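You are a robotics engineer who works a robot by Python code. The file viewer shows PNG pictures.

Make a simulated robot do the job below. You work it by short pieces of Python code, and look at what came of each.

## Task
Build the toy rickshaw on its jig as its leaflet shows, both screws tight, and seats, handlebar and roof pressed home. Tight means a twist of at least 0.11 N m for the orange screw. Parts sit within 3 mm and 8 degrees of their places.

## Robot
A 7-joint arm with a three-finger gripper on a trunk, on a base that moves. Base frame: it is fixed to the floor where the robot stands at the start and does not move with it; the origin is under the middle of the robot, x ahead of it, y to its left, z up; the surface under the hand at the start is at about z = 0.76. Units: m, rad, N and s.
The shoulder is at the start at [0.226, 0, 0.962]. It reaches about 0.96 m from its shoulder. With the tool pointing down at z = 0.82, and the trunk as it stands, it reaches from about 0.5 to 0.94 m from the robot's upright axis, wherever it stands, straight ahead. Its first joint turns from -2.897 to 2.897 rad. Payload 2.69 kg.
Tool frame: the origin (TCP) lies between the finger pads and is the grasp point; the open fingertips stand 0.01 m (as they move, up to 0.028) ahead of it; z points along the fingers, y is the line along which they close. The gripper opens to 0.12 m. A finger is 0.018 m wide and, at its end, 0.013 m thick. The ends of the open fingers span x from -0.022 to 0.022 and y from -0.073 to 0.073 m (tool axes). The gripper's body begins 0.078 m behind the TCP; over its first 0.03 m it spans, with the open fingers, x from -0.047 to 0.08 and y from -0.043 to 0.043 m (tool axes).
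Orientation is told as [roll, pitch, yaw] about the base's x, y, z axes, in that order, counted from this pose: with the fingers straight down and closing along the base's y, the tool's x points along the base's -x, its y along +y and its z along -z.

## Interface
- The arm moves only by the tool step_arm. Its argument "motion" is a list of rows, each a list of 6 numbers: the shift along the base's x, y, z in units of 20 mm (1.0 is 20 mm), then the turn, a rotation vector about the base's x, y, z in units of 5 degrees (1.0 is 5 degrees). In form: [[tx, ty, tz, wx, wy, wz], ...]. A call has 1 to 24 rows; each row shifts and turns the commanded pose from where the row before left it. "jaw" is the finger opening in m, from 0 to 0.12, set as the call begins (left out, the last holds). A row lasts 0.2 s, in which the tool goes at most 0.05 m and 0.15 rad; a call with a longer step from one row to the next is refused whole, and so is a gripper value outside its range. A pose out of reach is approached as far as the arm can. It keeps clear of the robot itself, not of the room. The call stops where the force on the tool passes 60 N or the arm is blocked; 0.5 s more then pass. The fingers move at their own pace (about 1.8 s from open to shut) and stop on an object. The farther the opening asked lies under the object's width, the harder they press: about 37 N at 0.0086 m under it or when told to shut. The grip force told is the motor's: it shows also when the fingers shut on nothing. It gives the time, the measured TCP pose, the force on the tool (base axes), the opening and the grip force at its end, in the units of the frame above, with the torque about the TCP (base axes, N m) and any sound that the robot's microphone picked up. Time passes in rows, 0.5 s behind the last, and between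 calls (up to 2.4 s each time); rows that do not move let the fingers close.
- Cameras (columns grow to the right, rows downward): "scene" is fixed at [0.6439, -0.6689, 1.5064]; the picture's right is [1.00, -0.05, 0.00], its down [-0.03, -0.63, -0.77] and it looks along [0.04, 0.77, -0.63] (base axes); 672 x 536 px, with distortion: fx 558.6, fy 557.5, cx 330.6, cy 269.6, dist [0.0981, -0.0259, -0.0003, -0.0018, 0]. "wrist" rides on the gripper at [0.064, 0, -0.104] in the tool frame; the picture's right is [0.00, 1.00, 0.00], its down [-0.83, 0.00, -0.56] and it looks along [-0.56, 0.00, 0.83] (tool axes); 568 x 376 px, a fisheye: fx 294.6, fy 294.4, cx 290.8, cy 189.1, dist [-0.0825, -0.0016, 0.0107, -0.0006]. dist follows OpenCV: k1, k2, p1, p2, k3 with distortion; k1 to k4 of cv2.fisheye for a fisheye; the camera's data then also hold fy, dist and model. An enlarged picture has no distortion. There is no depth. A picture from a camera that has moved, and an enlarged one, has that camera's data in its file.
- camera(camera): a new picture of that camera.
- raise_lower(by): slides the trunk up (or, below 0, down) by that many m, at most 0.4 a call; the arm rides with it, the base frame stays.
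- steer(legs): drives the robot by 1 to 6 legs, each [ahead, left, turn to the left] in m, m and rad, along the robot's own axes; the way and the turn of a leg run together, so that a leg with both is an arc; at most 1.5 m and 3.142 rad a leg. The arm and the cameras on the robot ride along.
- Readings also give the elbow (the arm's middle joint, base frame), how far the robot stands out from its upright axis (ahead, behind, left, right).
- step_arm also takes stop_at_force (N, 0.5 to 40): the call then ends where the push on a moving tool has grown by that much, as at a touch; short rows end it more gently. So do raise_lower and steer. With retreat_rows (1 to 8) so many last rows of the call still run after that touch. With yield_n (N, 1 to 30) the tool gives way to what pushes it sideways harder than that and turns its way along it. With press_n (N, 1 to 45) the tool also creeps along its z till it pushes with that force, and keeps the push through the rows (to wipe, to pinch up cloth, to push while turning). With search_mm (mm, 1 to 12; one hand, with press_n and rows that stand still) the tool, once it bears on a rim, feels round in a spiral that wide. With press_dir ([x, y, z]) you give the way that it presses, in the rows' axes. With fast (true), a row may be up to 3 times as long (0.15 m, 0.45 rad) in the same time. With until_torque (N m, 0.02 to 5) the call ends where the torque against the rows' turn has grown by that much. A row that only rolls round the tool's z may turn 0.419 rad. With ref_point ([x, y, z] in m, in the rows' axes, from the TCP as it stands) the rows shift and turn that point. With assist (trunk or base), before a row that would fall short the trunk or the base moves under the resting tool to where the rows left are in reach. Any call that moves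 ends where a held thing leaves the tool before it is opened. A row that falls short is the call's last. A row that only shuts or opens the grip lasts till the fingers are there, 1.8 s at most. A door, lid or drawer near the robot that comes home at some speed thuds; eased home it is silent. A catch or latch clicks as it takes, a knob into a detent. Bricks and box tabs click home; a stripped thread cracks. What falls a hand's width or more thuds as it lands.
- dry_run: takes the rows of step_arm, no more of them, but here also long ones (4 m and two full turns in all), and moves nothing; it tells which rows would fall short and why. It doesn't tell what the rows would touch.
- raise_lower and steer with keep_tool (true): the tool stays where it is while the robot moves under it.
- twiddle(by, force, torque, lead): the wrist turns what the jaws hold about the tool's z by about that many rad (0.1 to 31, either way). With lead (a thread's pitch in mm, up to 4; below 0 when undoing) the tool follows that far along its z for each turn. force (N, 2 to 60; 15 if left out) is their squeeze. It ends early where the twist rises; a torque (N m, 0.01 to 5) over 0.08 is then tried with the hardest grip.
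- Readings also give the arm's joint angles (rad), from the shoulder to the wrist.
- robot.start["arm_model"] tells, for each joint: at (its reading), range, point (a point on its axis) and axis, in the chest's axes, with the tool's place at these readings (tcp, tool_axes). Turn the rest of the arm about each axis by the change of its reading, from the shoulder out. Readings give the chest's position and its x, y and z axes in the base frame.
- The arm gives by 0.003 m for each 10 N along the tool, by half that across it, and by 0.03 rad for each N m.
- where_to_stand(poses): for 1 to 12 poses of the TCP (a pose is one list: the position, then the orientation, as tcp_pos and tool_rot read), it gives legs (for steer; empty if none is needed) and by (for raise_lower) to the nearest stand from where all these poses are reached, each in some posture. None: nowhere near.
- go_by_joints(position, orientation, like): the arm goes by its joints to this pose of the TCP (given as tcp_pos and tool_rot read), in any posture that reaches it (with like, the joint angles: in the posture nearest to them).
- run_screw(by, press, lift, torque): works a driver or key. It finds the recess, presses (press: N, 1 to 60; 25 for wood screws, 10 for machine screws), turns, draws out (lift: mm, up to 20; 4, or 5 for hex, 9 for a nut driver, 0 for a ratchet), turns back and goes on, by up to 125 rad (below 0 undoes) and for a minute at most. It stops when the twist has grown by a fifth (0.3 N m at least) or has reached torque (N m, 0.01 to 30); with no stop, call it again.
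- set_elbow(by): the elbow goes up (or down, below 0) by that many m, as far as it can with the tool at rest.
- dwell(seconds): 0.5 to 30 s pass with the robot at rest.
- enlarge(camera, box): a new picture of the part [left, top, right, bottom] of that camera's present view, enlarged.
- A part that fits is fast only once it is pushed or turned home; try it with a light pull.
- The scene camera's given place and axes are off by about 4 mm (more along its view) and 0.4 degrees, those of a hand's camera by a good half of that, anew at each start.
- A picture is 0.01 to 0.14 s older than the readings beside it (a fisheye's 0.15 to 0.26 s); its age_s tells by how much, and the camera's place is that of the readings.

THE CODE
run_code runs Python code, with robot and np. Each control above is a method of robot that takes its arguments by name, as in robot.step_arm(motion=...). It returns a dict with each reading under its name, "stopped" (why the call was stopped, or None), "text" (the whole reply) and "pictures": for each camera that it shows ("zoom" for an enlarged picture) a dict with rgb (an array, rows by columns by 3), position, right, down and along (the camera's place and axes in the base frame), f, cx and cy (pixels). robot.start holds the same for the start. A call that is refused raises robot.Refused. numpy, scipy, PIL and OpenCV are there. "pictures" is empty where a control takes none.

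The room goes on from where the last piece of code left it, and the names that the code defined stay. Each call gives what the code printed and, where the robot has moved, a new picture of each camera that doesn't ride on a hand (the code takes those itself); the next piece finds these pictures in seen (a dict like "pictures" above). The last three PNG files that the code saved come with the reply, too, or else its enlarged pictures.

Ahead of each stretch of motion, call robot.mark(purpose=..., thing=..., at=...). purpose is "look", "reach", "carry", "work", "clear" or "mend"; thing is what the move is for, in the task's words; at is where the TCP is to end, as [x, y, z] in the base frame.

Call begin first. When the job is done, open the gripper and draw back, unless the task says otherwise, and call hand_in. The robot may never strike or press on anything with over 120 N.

Request:
begin()

```text
The code runs in /workdir/runs/start0.
t: 0.0
tcp_pos: [0.4378, 0.2358, 1.1168]
tool_rot: [0.0, 0.0, -0.001]
force: [0.3, 0.5, 1.0]
moment: [0.01, 0.01, 0.01]
finger_gap: 0.1198
grip_force: 0.0
joint angles: [0.34, 2.142, -0.838, 1.799, -0.764, 2.011, -1.269]
elbow: [0.5061, -0.0732, 1.1774]
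trunk travel left (down, up): [-0.539, 0.074]
robot x, y, heading: [0.0015, 0.0015, 0.002]
stands out: [0.583, 0.306, 0.317, 0.306]
chest position: [0.1256, 0.0004, 0.9612]
chest axes: [[1.0, 0.0, 0.0], [0.0, 1.0, 0.0], [0.0, 0.0, 1.0]]
at 0 s; pictures: scene
```

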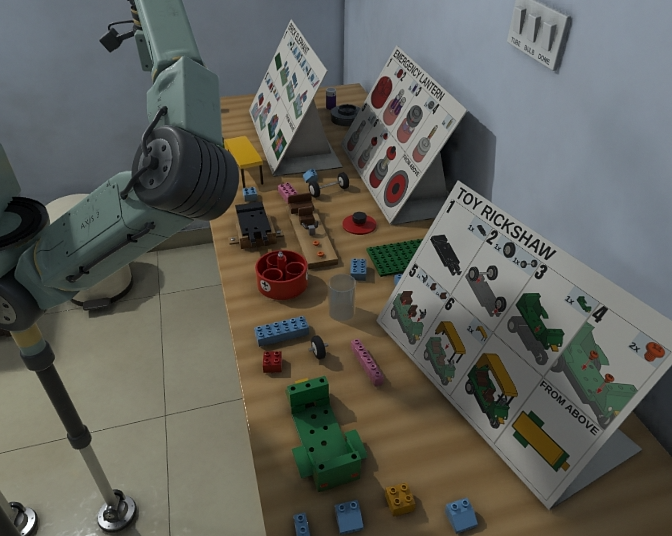

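```python
from PIL import Image
import cv2, json
def save(p,name,scale=1):
    im=Image.fromarray(np.asarray(p['rgb']).astype(np.uint8))
    if scale!=1: im=im.resize((int(im.width*scale),int(im.height*scale)),Image.LANCZOS)
    im.save(name)
print(robot.start.keys())
print(robot.start['arm_model'])
r=robot.enlarge(camera='scene',box=[370,170,672,510])
print(r['text']); z=r['pictures']['zoom']; print({k:v for k,v in z.items() if k!='rgb'}, z['rgb'].shape)
save(z,'a.png')
r=robot.camera(camera='wrist'); w=r['pictures']['wrist']; save(w,'b.png',2)
print({k:v for k,v in w.items() if k!='rgb'})
```

```text
dict_keys(['stopped', 'text', 't', 'tcp_pos', 'tool_rot', 'force', 'moment', 'finger_gap', 'grip_force', 'joint angles', 'elbow', 'trunk travel left (down, up)', 'robot x, y, heading', 'stands out', 'chest position', 'chest axes', 'pictures', 'arm_model'])
{'at': [0.34034, 2.141, -0.83846, 1.79978, -0.76393, 2.00992, -1.26851], 'range': [[-2.86234, 2.86234], [-1.15192, 2.16421], [-2.56563, 2.56563], [0.03491, 2.56563], [-2.86234, 2.86234], [-2.00713, 2.00713], [-3.00197, 3.00197]], 'point': [[0.1, 0.0, 0.1], [0.1, 0.0, 0.0], [0.1857, -0.0303, 0.0583], [0.3824, -0.0722, 0.2142], [0.3779, 0.0242, 0.2863], [0.3119, 0.2357, 0.3905], [0.3119, 0.2357, 0.3205]], 'axis': [[0.0, 0.0, -1.0], [-0.3338, -0.9426, 0.0], [0.7935, -0.281, 0.5397], [-0.6015, -0.4963, 0.626], [-0.2696, 0.8637, 0.4257], [-0.9546, -0.298, 0.0], [-0.0002, 0.0006, -1.0]], 'slides': [False, False, False, False, False, False, False], 'tcp': [0.3118, 0.2358, 0.1551], 'tool_axes': [[-1.0, -0.0003, 0.0002], [-0.0003, 1.0, 0.0006], [-0.0002, 0.0006, -1.0]]}
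1.60 times; it has an f, cx and cy of its own
{'position': array([ 0.6439, -0.6689,  1.5064]), 'right': array([ 0.9986, -0.0534,  0.    ]), 'down': array([-0.0338, -0.6324, -0.7739]), 'along': array([ 0.0413,  0.7728, -0.6333]), 'f': 892.6, 'cx': 139.5, 'cy': 158.9, 'age_s': 0.046} (538, 672, 3)
{'position': array([0.374 , 0.2367, 1.2196]), 'right': array([-0.0056,  1.    ,  0.0013]), 'down': array([0.8313, 0.0039, 0.5557]), 'along': array([ 0.5557,  0.0042, -0.8314]), 'f': 294.6, 'cx': 290.8, 'cy': 189.1, 'fy': 294.4, 'dist': array([-0.0825, -0.0016,  0.0107, -0.0006]), 'model': 'fisheye', 'age_s': 0.237}
at 0 s; pictures: a.png, b.png
```

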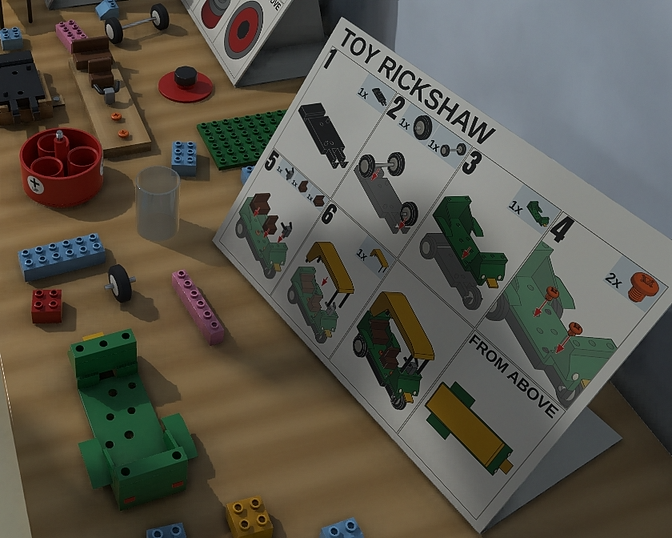

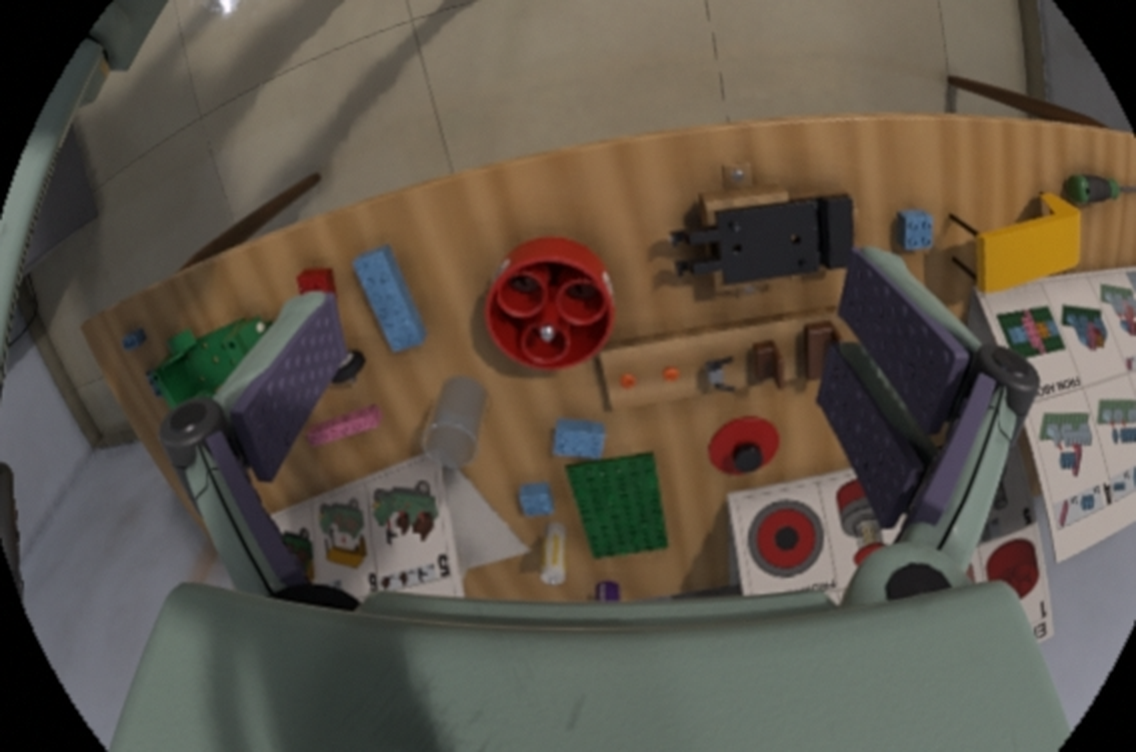

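```python
def zoom(cam,box,name,scale=1.5):
    r=robot.enlarge(camera=cam,box=box); z=r['pictures']['zoom']; save(z,name,scale); print(r['text'], z['rgb'].shape); return z
z1=zoom('scene',[415,190,545,330],'a.png')
z2=zoom('scene',[490,260,672,430],'b.png')
z3=zoom('scene',[375,255,505,400],'c.png')
```

```text
3.84 times; it has an f, cx and cy of its own (538, 672, 3)
3.20 times; it has an f, cx and cy of its own (538, 672, 3)
3.72 times; it has an f, cx and cy of its own (538, 672, 3)
at 0 s; pictures: a.png, b.png, c.png
```

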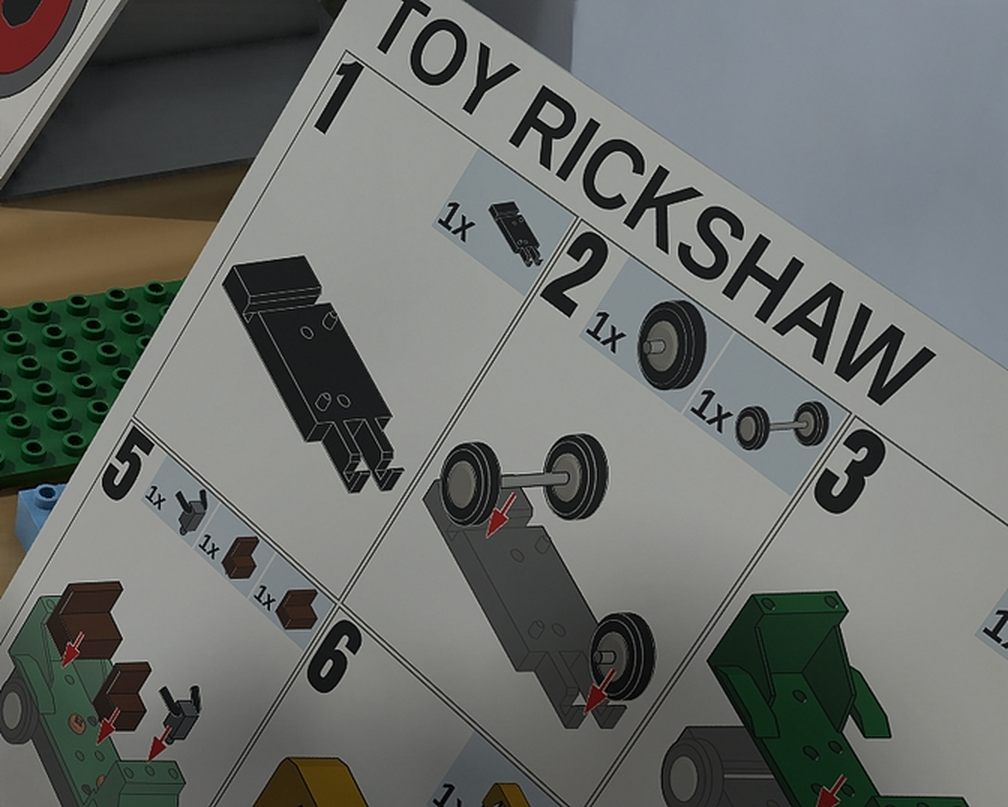

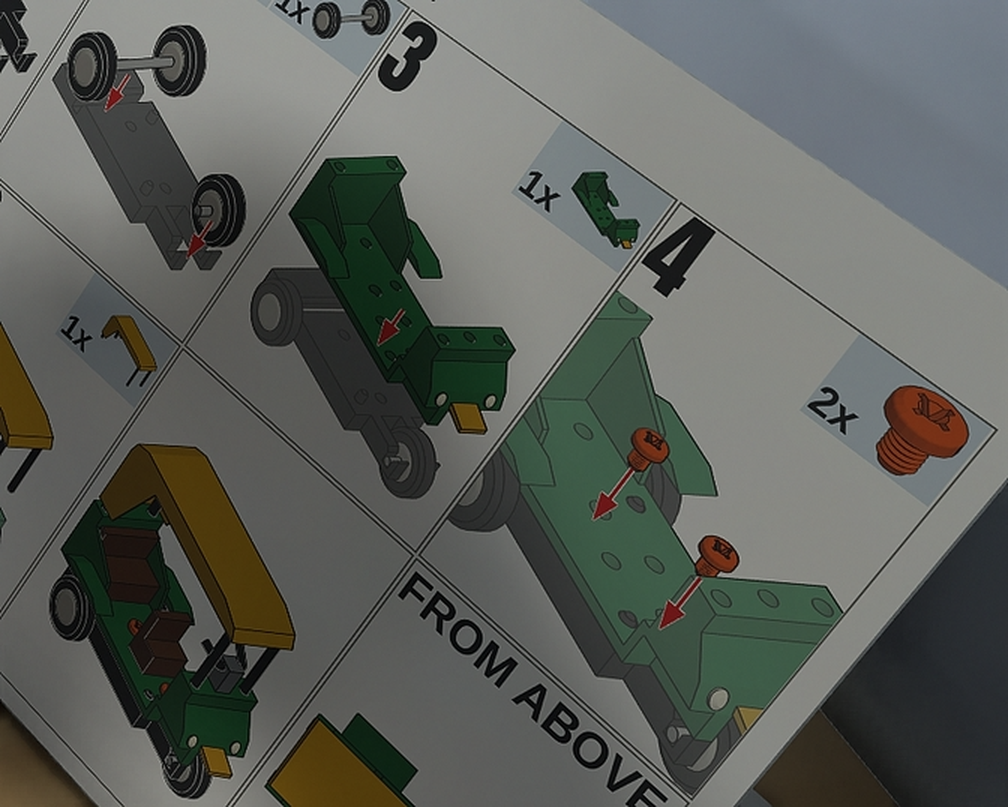

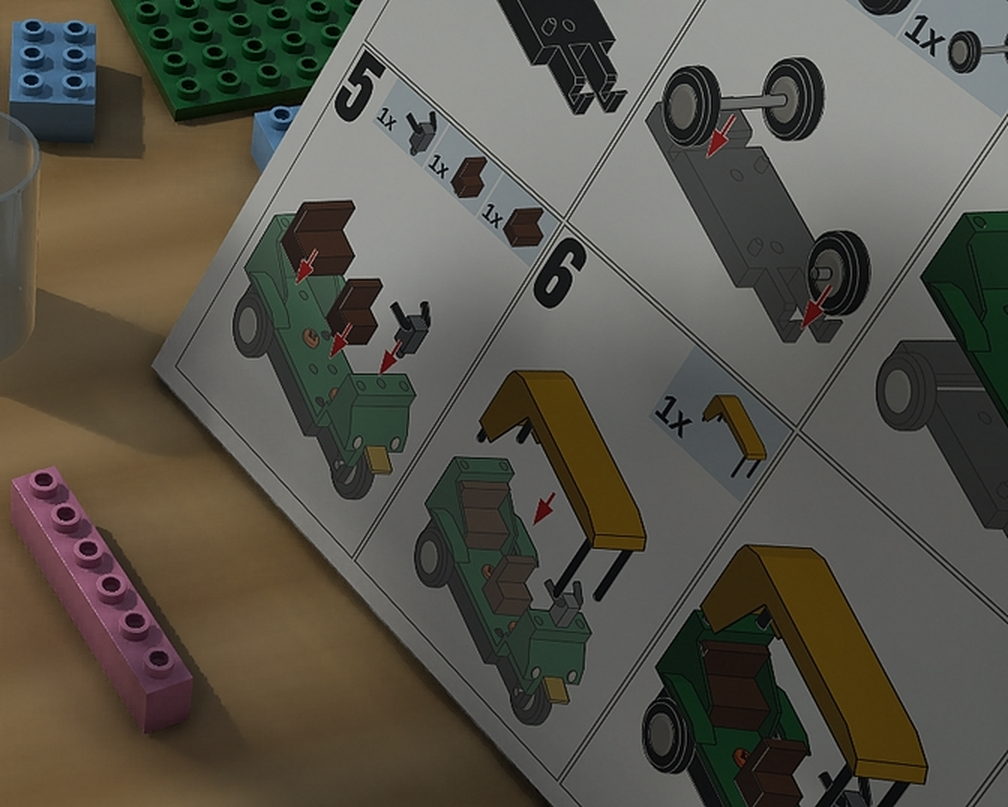

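```python
zj=zoom('scene',[215,175,327,265],'a.png',2)
zb=zoom('scene',[265,370,395,500],'b.png',2)
zr=zoom('scene',[200,115,312,205],'c.png',2)
```

```text
5.98 times; it has an f, cx and cy of its own (538, 672, 3)
4.22 times; it has an f, cx and cy of its own (538, 672, 3)
6.01 times; it has an f, cx and cy of its own (538, 672, 3)
at 0 s; pictures: a.png, b.png, c.png
```

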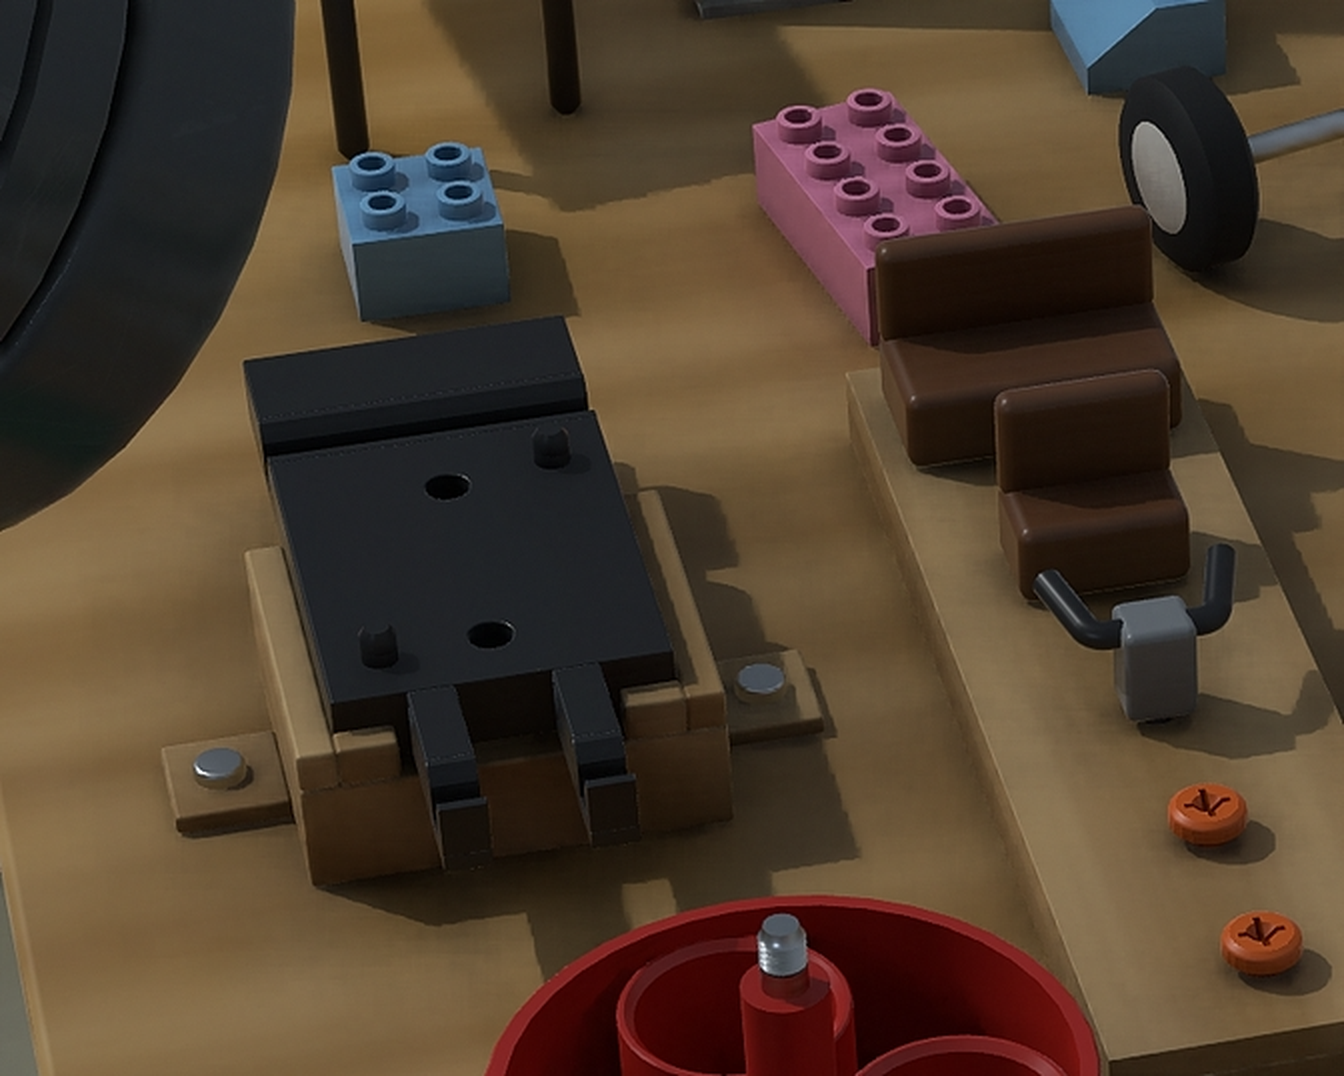

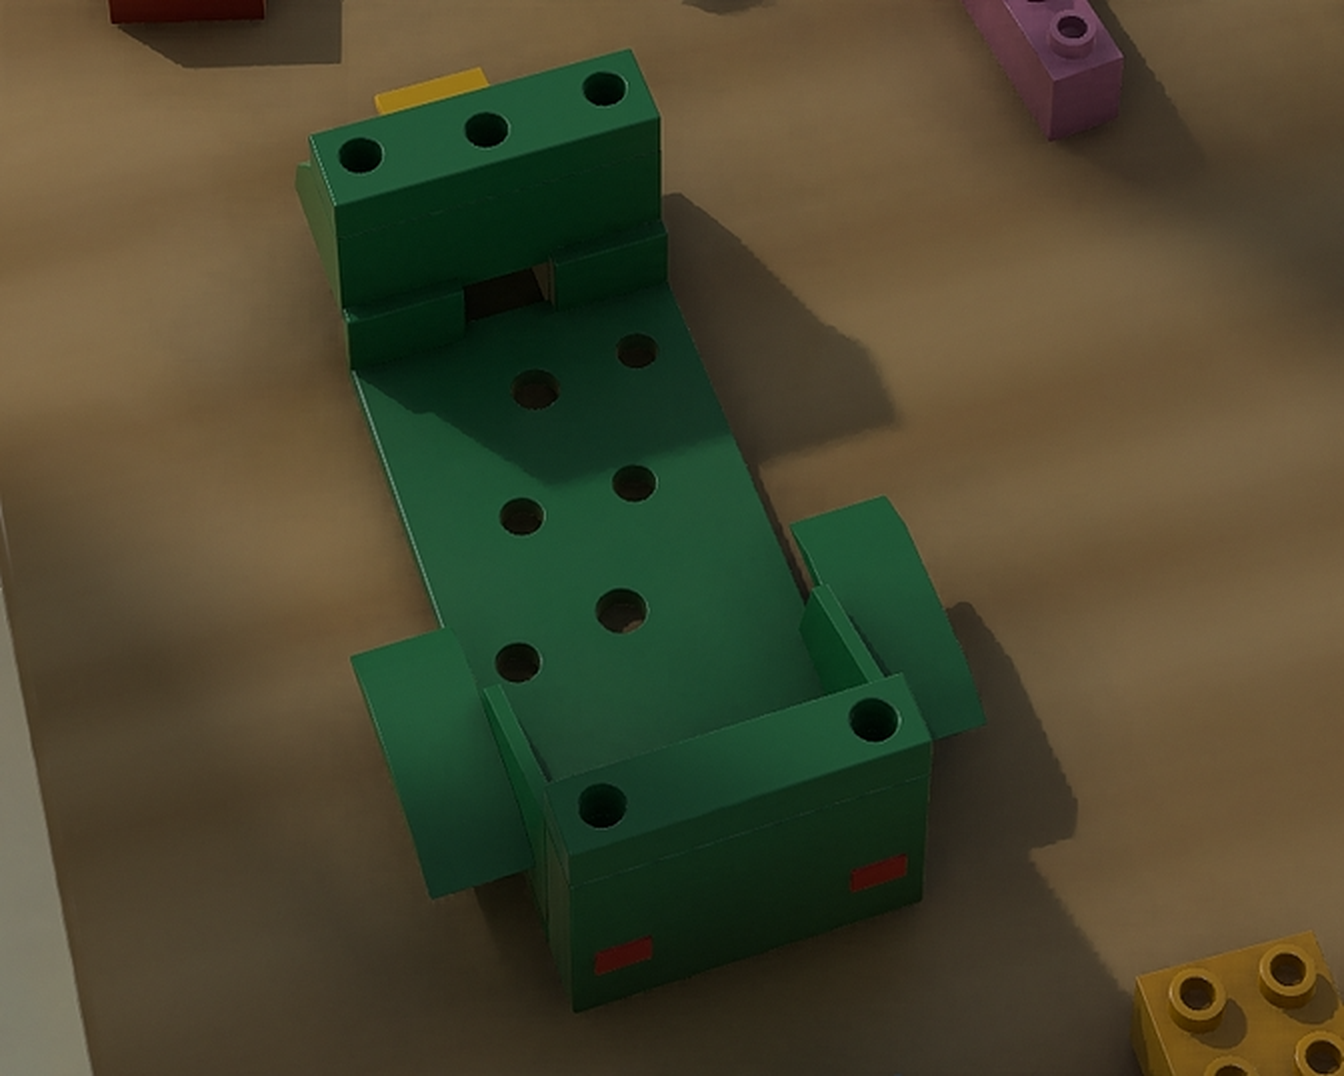

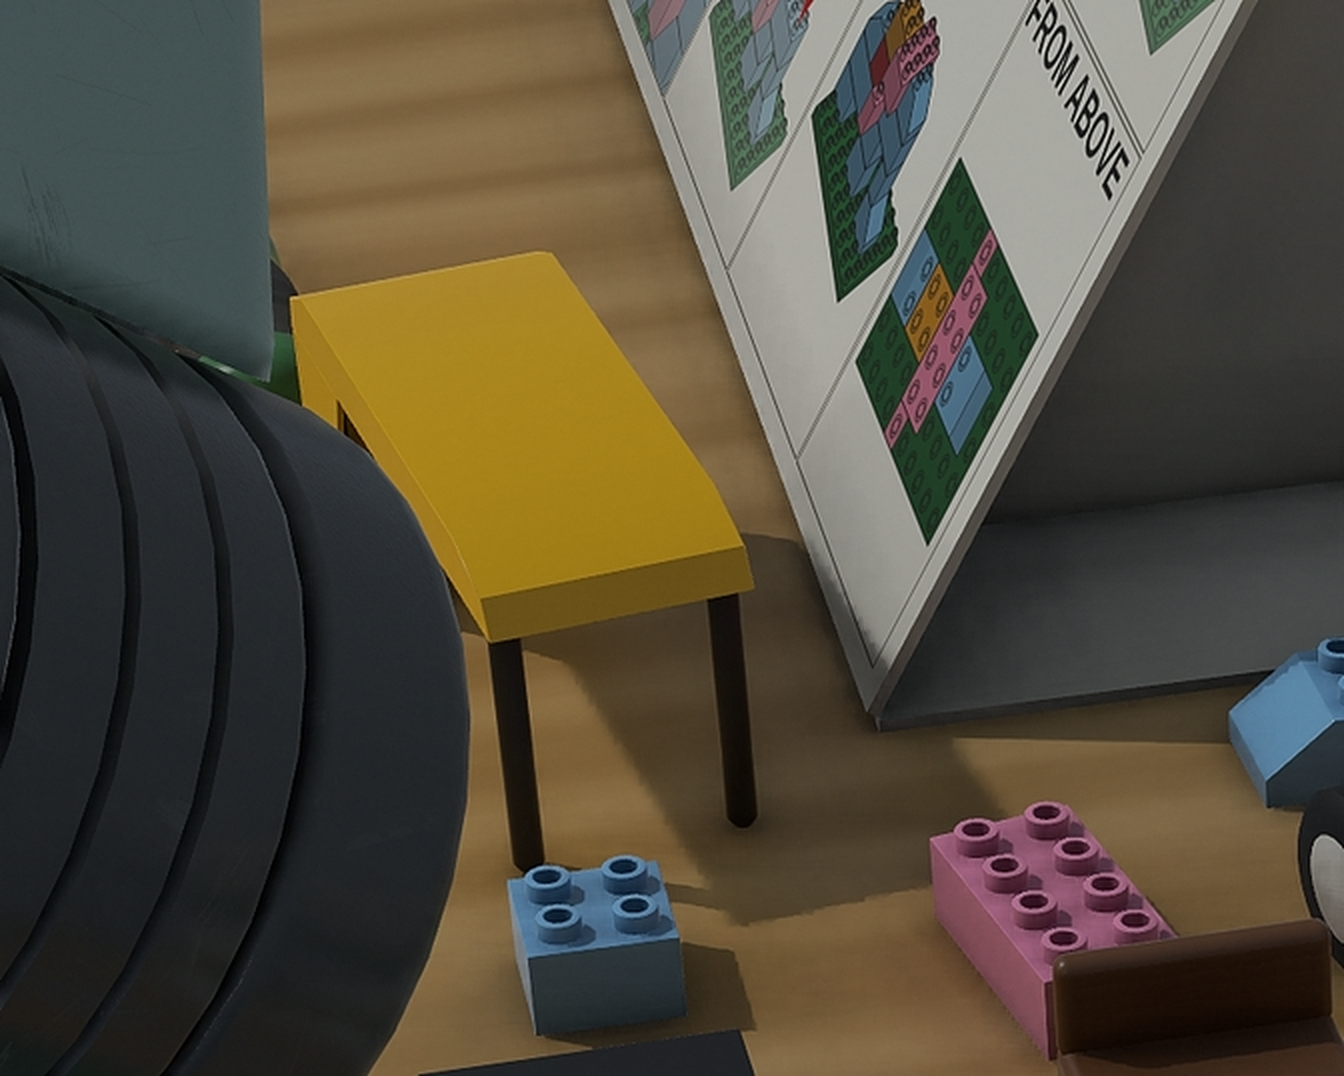

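```python
za=zoom('scene',[275,140,387,230],'a.png',2)
zf=zoom('scene',[265,300,377,390],'b.png',2)
wj=zoom('wrist',[320,70,440,166],'c.png',2)
print({k:v for k,v in wj.items() if k!='rgb'})
```

```text
6.00 times; it has an f, cx and cy of its own (538, 672, 3)
5.99 times; it has an f, cx and cy of its own (538, 672, 3)
3.68 times; it has an f, cx and cy of its own (568, 568, 3)
{'position': array([0.374 , 0.2367, 1.2196]), 'right': array([-0.0056,  1.    ,  0.0013]), 'down': array([0.8313, 0.0039, 0.5557]), 'along': array([ 0.5557,  0.0042, -0.8314]), 'f': 1085.6, 'cx': -108.3, 'cy': 596.7, 'age_s': 0.237}
at 0 s; pictures: a.png, b.png, c.png
```

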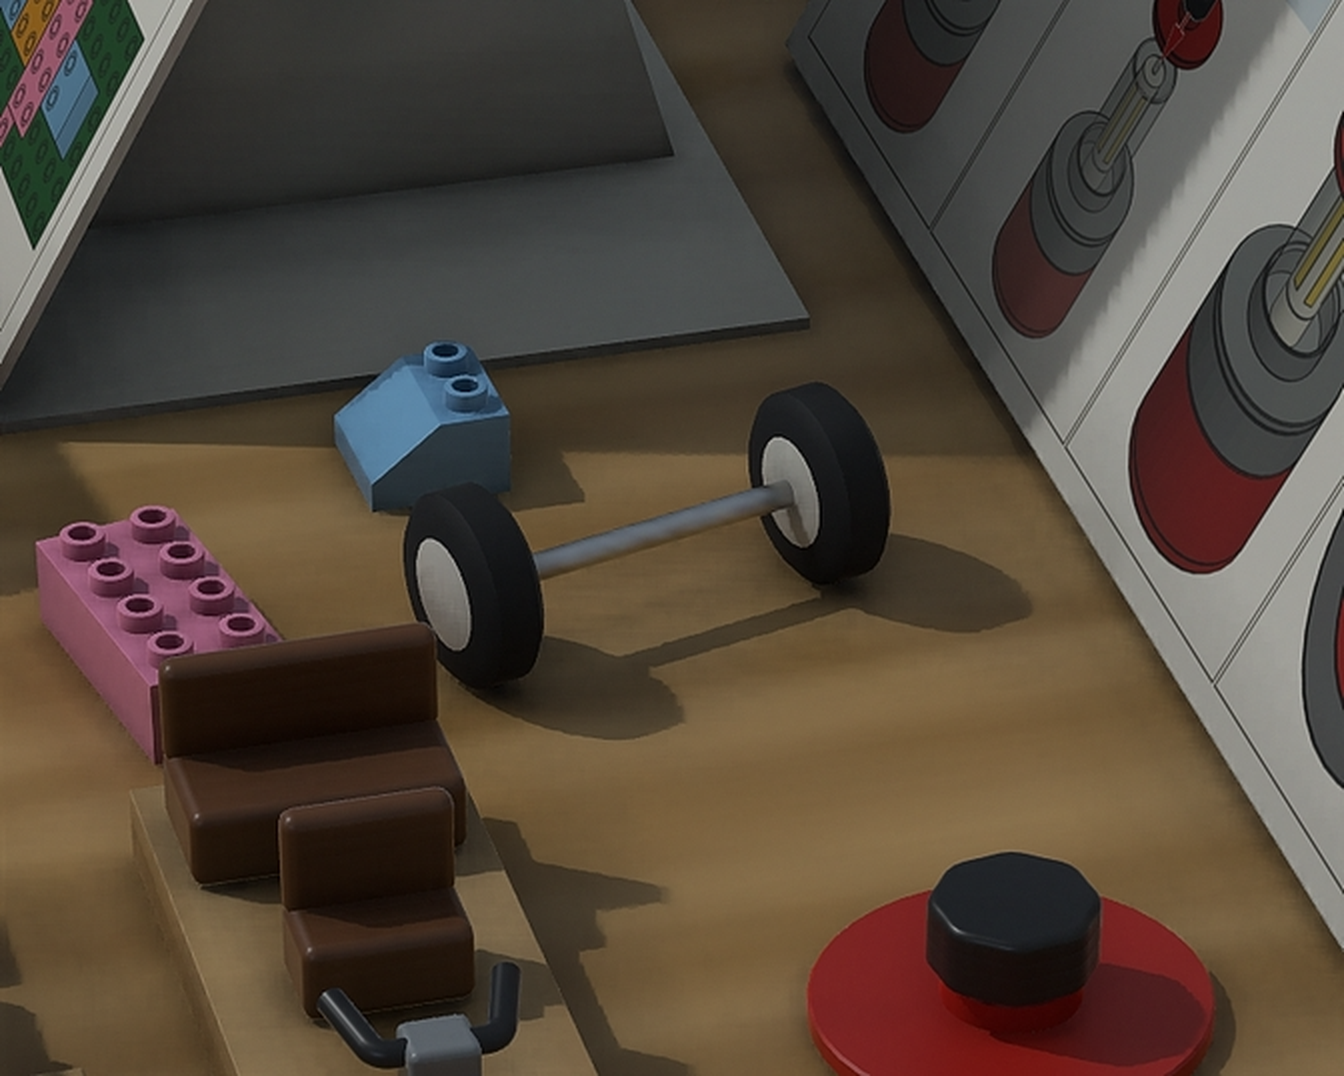

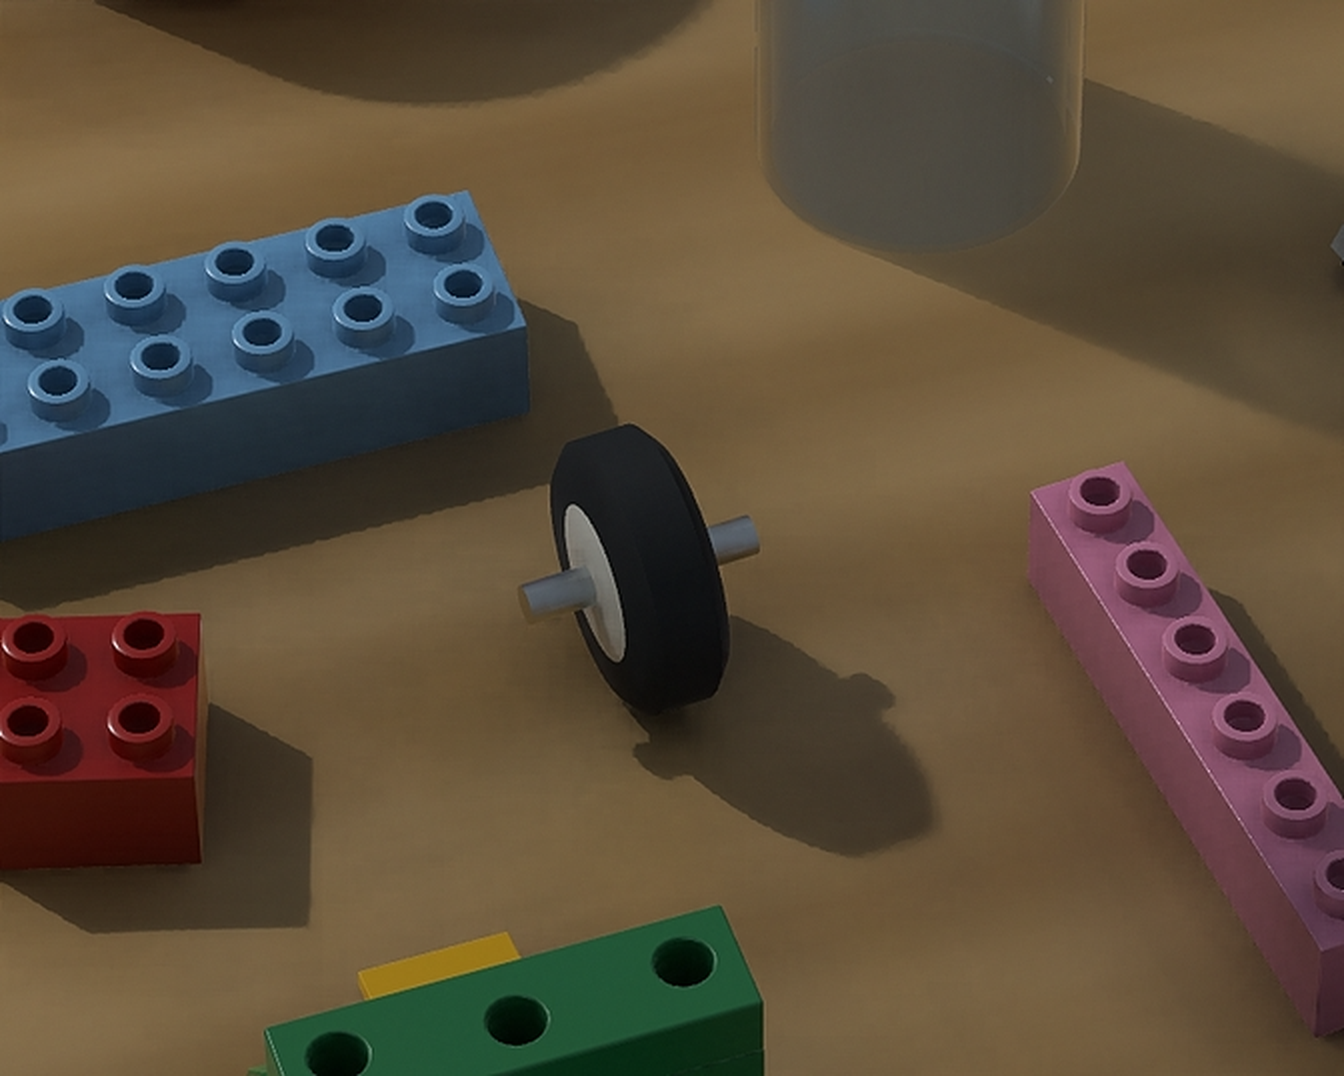

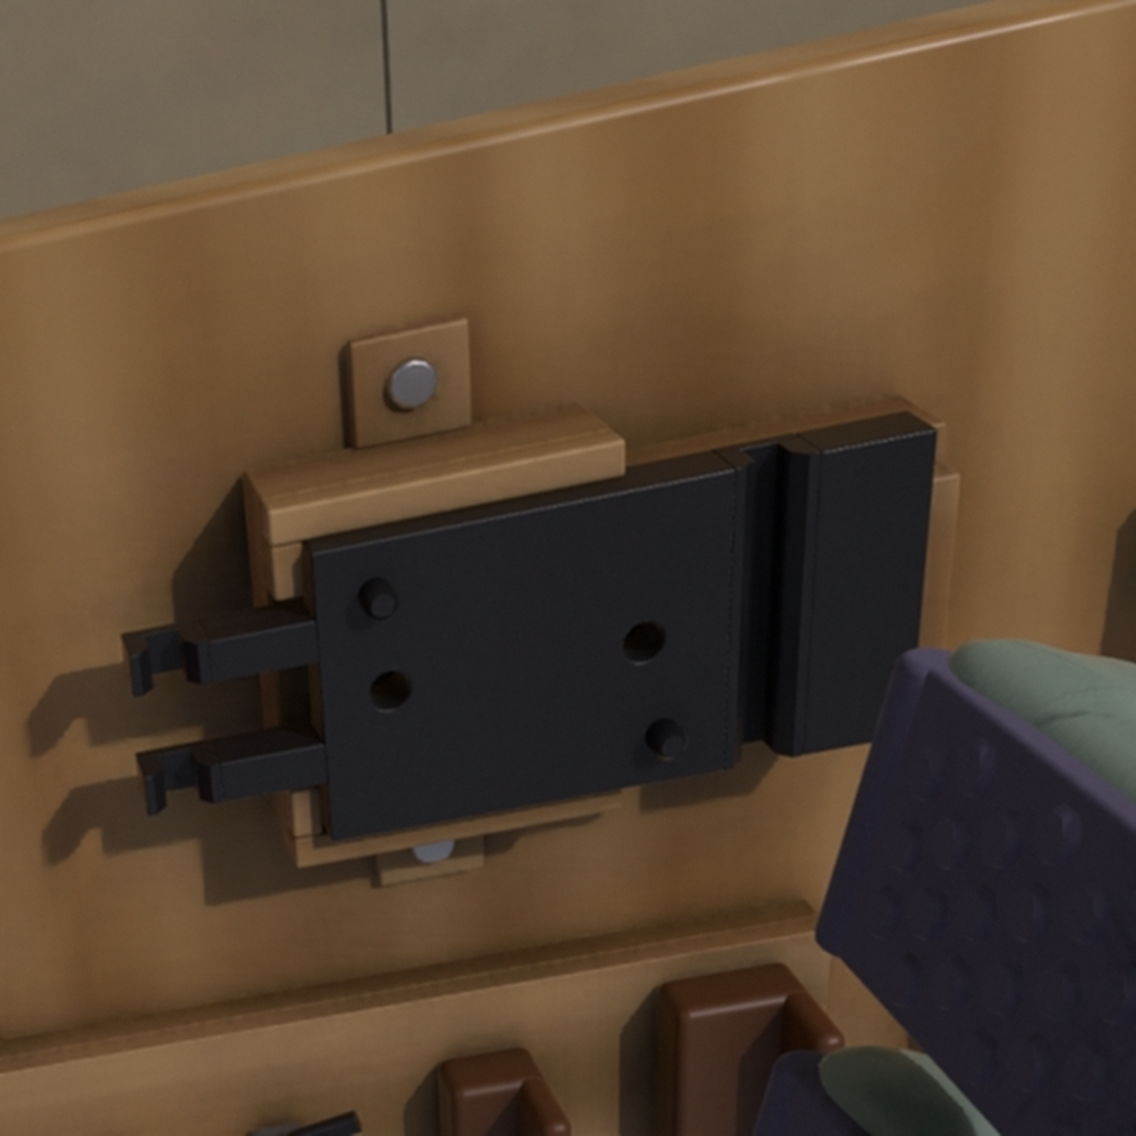

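```python
wt=zoom('wrist',[295,140,425,220],'a.png',2)
wr=zoom('wrist',[465,65,568,160],'b.png',2)
wb=zoom('wrist',[60,120,200,230],'c.png',2)
for q in (wt,wr,wb): print(q['f'],q['cx'],q['cy'],q['rgb'].shape,q['along'])
```

```text
3.91 times; it has an f, cx and cy of its own (568, 568, 3)
0.95 times; it has an f, cx and cy of its own (568, 568, 3)
2.38 times; it has an f, cx and cy of its own (568, 568, 3)
1153.1 -16.7 324.1 (568, 568, 3) [ 0.5557  0.0042 -0.8314]
280.2 -33.0 600.7 (568, 568, 3) [ 0.5557  0.0042 -0.8314]
699.7 792.5 334.0 (568, 568, 3) [ 0.5557  0.0042 -0.8314]
at 0 s; pictures: a.png, b.png, c.png
```

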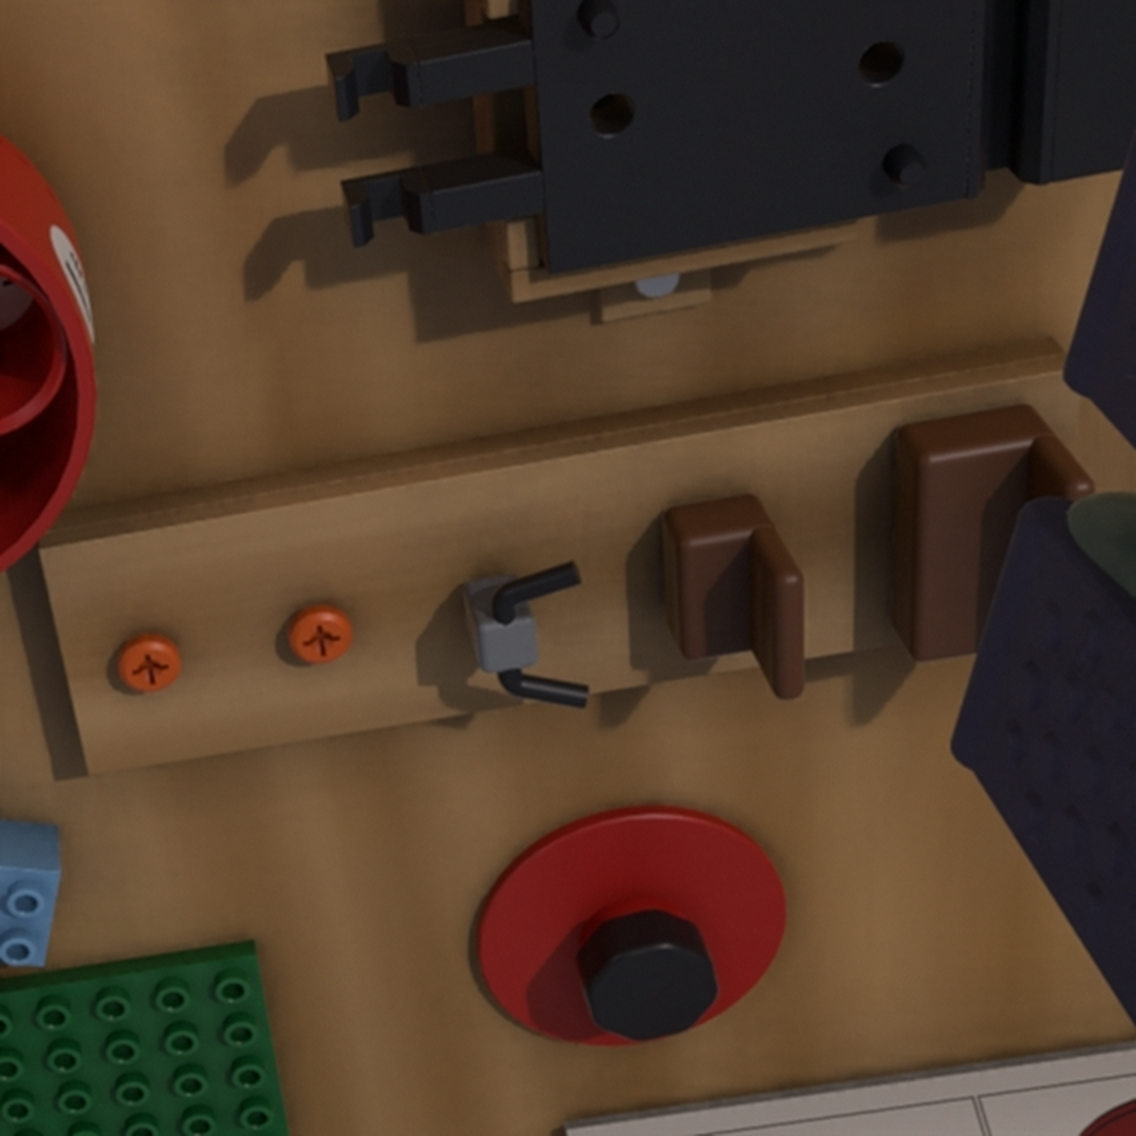

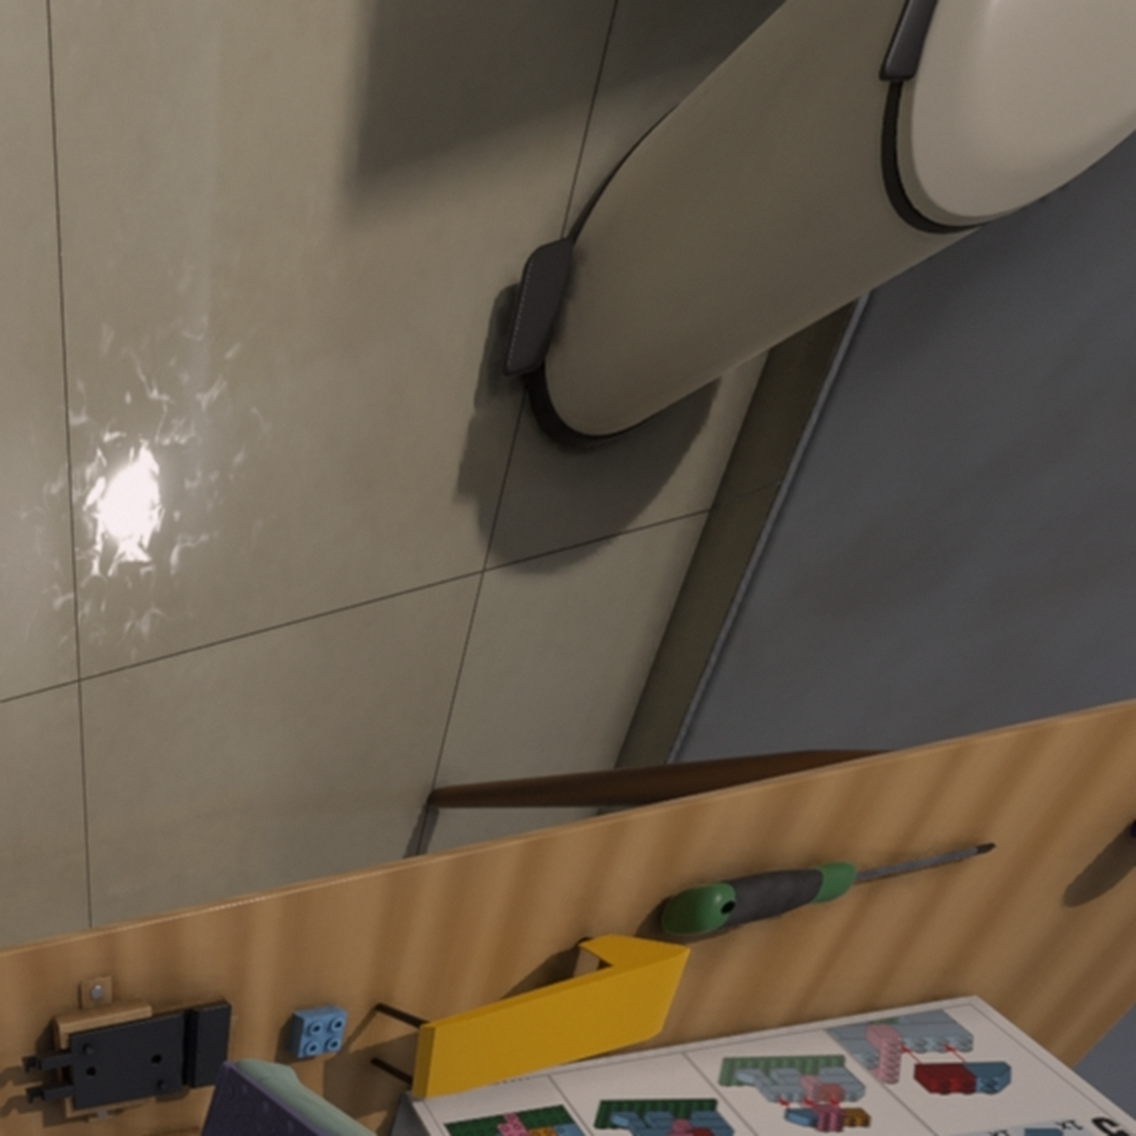

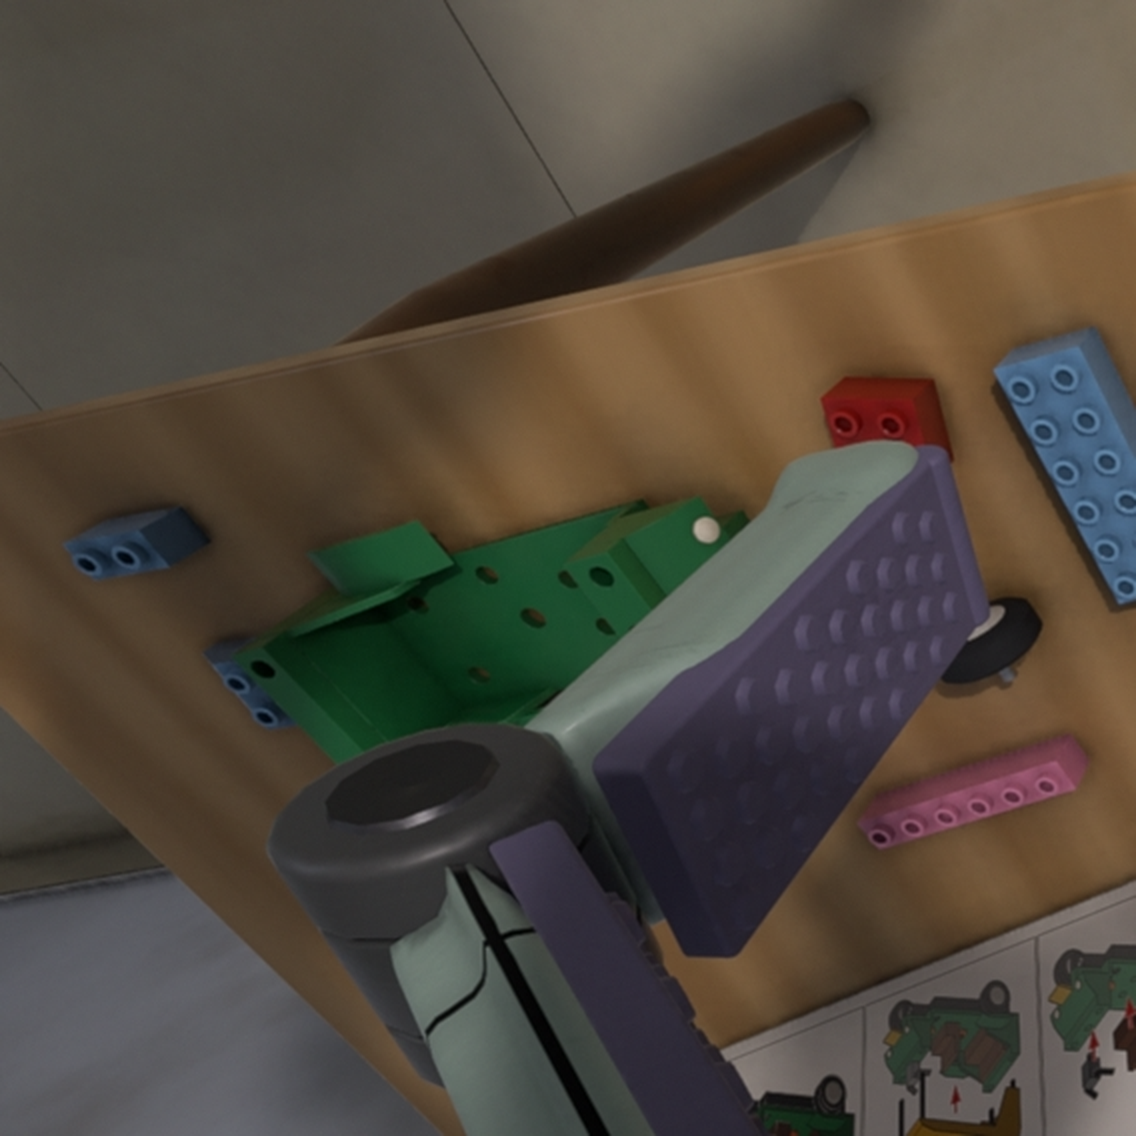

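```python
np.set_printoptions(precision=4,suppress=True,linewidth=150)
def ray(p,U,V,s=2):
    u=(U+0.5)/s-0.5; v=(V+0.5)/s-0.5
    if p.get('model')=='fisheye':
        K=np.array([[p['f'],0,p['cx']],[0,p['fy'],p['cy']],[0,0,1]])
        x,y=cv2.fisheye.undistortPoints(np.array([[[u,v]]],float),K,np.array(p['dist'],float))[0,0]
    elif p.get('dist') is not None:
        K=np.array([[p['f'],0,p['cx']],[0,p['fy'],p['cy']],[0,0,1]])
        x,y=cv2.undistortPoints(np.array([[[u,v]]],float),K,np.array(p['dist'],float))[0,0]
    else:
        x=(u-p['cx'])/p['f']; y=(v-p['cy'])/p['f']
    d=np.array(p['along'])+x*np.array(p['right'])+y*np.array(p['down'])
    return np.array(p['position'],float), d/np.linalg.norm(d)
def onz(p,U,V,z,s=2):
    o,d=ray(p,U,V,s); return o+d*(z-o[2])/d[2]
def tri(*obs):
    A=np.zeros((3,3)); b=np.zeros(3); rs=[]
    for ob in obs:
        o,d=ray(*ob); M=np.eye(3)-np.outer(d,d); A+=M; b+=M@o; rs.append((o,M))
    X=np.linalg.solve(A,b)
    return X, [round(1000*float(np.linalg.norm(M@(X-o))),1) for o,M in rs]
def proj(p,X,s=2):
    q=np.array(X)-p['position']; x=q@p['right']/(q@p['along']); y=q@p['down']/(q@p['along'])
    return np.array([(p['cx']+p['f']*x+0.5)*s-0.5,(p['cy']+p['f']*y+0.5)*s-0.5])
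C={'holeR':[(zj,447,486),(wj,644,641)],'holeF':[(zj,491,634),(wj,390,690)],
'ch_rear_-x':[(zj,244,362),(wj,936,430)],'ch_fr_-x':[(zj,331,703),(wj,313,555)],'ch_fr_+x':[(zj,673,652),(wj,331,838)],
'bolt':[(zj,219,764),(wj,412,385)],'scr1':[(zj,1207,803),(wt,321,638)],'scr2':[(zj,1261,932),(wt,150,667)],
'pinF':[(zj,377,630),(wj,381,603)],'pinR':[(zj,551,432),(wj,672,742)],
'tab':[(zj,162,747),(wj,467,320)],'tab2':[(zj,176,820),(wj,350,343)],
'bodyF-x':[(zb,360,155),(wb,601,576)],'bodyR-x':[(zb,602,805),(wb,263,669)],'bodyseat-x':[(zb,522,516),(wb,486,575)],
'pink1':[(zf,1099,491),(wb,1046,786)],'blue':[(zf,434,214),(wb,1200,560)],
'red':[(zf,35,634),(wb,892,424)],
'roofFL':[(zr,482,598),(wr,433,1028)],'roofRL':[(zr,291,298),(wr,689,950)],'legFL':[(zr,528,866),(wr,378,1007)],'legFR':[(zr,742,822),(wr,374,1061)],
'knob':[(za,1013,900),(wt,650,990)]}
for k,v in C.items(): print(k,*tri(*v))
```

```text
holeR [0.5233 0.4122 0.7898] [1.9, 1.9]
holeF [0.5341 0.3623 0.7895] [1.8, 1.8]
ch_rear_-x [0.4811 0.459  0.7894] [2.2, 2.2]
ch_fr_-x [0.506  0.3425 0.7891] [2.1, 2.1]
ch_fr_+x [0.5678 0.3553 0.789 ] [1.4, 1.4]
bolt [0.4804 0.3653 0.7594] [2.0, 2.0]
scr1 [0.6655 0.3199 0.7764] [1.3, 1.3]
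scr2 [0.6739 0.2809 0.7761] [1.3, 1.3]
pinF [0.5139 0.3559 0.7956] [1.7, 1.7]
pinR [0.5429 0.4205 0.7957] [1.5, 1.5]
tab [0.4685 0.3751 0.7566] [1.9, 1.9]
tab2 [0.4731 0.3522 0.7561] [2.0, 2.0]
bodyF-x [ 0.6158 -0.1002  0.8012] [1.1, 1.1]
bodyR-x [ 0.6555 -0.237   0.8005] [1.0, 1.0]
bodyseat-x [ 0.6384 -0.1643  0.7729] [4.9, 4.9]
pink1 [0.7283 0.0208 0.775 ] [1.0, 1.0]
blue [0.6295 0.0953 0.7648] [0.7, 0.7]
red [0.5708 0.0008 0.7746] [1.1, 1.1]
roofFL [0.4876 0.5864 0.8249] [1.9, 1.9]
roofRL [0.4357 0.7258 0.8258] [2.5, 2.5]
legFL [0.4905 0.5944 0.756 ] [2.5, 2.5]
legFR [0.5355 0.6111 0.7557] [2.4, 2.4]
knob [0.7693 0.4123 0.7813] [0.8, 0.8]
at 0 s; pictures: none, as the robot has not moved
```

```python
zt=0.753
print('driver', onz(wr,665,915,zt+0.013), onz(wr,855,878,zt+0.013), onz(wr,993,846,zt+0.008))
print('edge', onz(wr,0,950,zt), onz(wr,1130,703,zt), onz(zb,60,890,zt))
B={}
for k,(U,V,h) in dict(fl=(360,155,.048),fm=(486,129,.048),fr=(604,88,.048),rl=(602,805,.048),rr=(873,719,.048),
  sF=(535,388,.004),sR=(621,610,.004),pF=(636,350,.004),pR=(518,662,.004),d1=(522,516,.004),d2=(634,482,.004),wl=(352,370,.004),wr=(668,281,.004),
  cl0=(311,135,.048),cl1=(335,206,.048),cr0=(631,50,.048),cr1=(660,116,.048),bl0=(546,785,.048),bl1=(568,856,.048),br0=(902,674,.048),br1=(932,741,.048),bbl=(574,1011,0),bbr=(921,901,0)).items():
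    B[k]=onz(zb,U,V,zt+h)
u=B['sF']-B['sR']; u=(B['fl']+B['fr']-B['rl']-B['rr']); u/=np.linalg.norm(u); wv=np.array([-u[1],u[0],0])
print(np.degrees(np.arctan2(u[1],u[0])))
for k,v in B.items(): print(k,v,np.round(1000*np.array([(v-B['sF'])@u,(v-B['sF'])@wv]),1))
f1=zoom('wrist',[80,130,200,300],'a.png',1.5)
f2=zoom('wrist',[395,110,520,290],'b.png',1.5)
wd=zoom('wrist',[525,80,566,108],'c.png',2)
```

```text
driver [0.424  0.7683 0.766 ] [0.4    0.8851 0.766 ] [0.3807 0.9703 0.761 ]
edge [0.4523 0.2882 0.753 ] [0.3048 0.9891 0.753 ] [ 0.5604 -0.2198  0.753 ]
106.13042200816413
fl [ 0.6148 -0.1007  0.801 ] [29.8 24. ]
fm [ 0.6385 -0.0958  0.801 ] [27.9 -0.2]
fr [ 0.6611 -0.0871  0.801 ] [ 29.9 -24.3]
rl [ 0.6545 -0.2378  0.801 ] [-113.    23.9]
rr [ 0.7007 -0.2243  0.801 ] [-112.8  -24.2]
sF [ 0.6461 -0.1226  0.757 ] [0. 0.]
sR [ 0.6603 -0.1719  0.757 ] [-51.2   0. ]
pF [ 0.6657 -0.115   0.757 ] [  1.9 -20.9]
pR [ 0.6412 -0.1816  0.757 ] [-55.3  21. ]
d1 [ 0.6428 -0.1509  0.757 ] [-26.3  11. ]
d2 [ 0.6639 -0.1446  0.757 ] [-26.1 -11. ]
wl [ 0.6113 -0.1167  0.757 ] [15.4 31.7]
wr [ 0.6726 -0.0991  0.757 ] [ 15.2 -32. ]
cl0 [ 0.6055 -0.0954  0.801 ] [37.4 31.4]
cl1 [ 0.6101 -0.1123  0.801 ] [19.9 31.7]
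cr0 [ 0.6667 -0.0782  0.801 ] [ 37.  -32.1]
cr1 [ 0.6714 -0.0944  0.801 ] [ 20.  -32.2]
bl0 [ 0.6454 -0.2337  0.801 ] [-106.5   31.5]
bl1 [ 0.6486 -0.2468  0.801 ] [-119.9   32.1]
br0 [ 0.7063 -0.216   0.801 ] [-106.4  -31.9]
br1 [ 0.7102 -0.2289  0.801 ] [-119.9  -32. ]
bbl [ 0.6489 -0.247   0.753 ] [-120.3   31.8]
bbr [ 0.7098 -0.2299  0.753 ] [-120.7  -31.4]
2.39 times; it has an f, cx and cy of its own (568, 568, 3)
2.13 times; it has an f, cx and cy of its own (568, 568, 3)
3.05 times; it has an f, cx and cy of its own (568, 568, 3)
at 0 s; pictures: a.png, b.png, c.png
```

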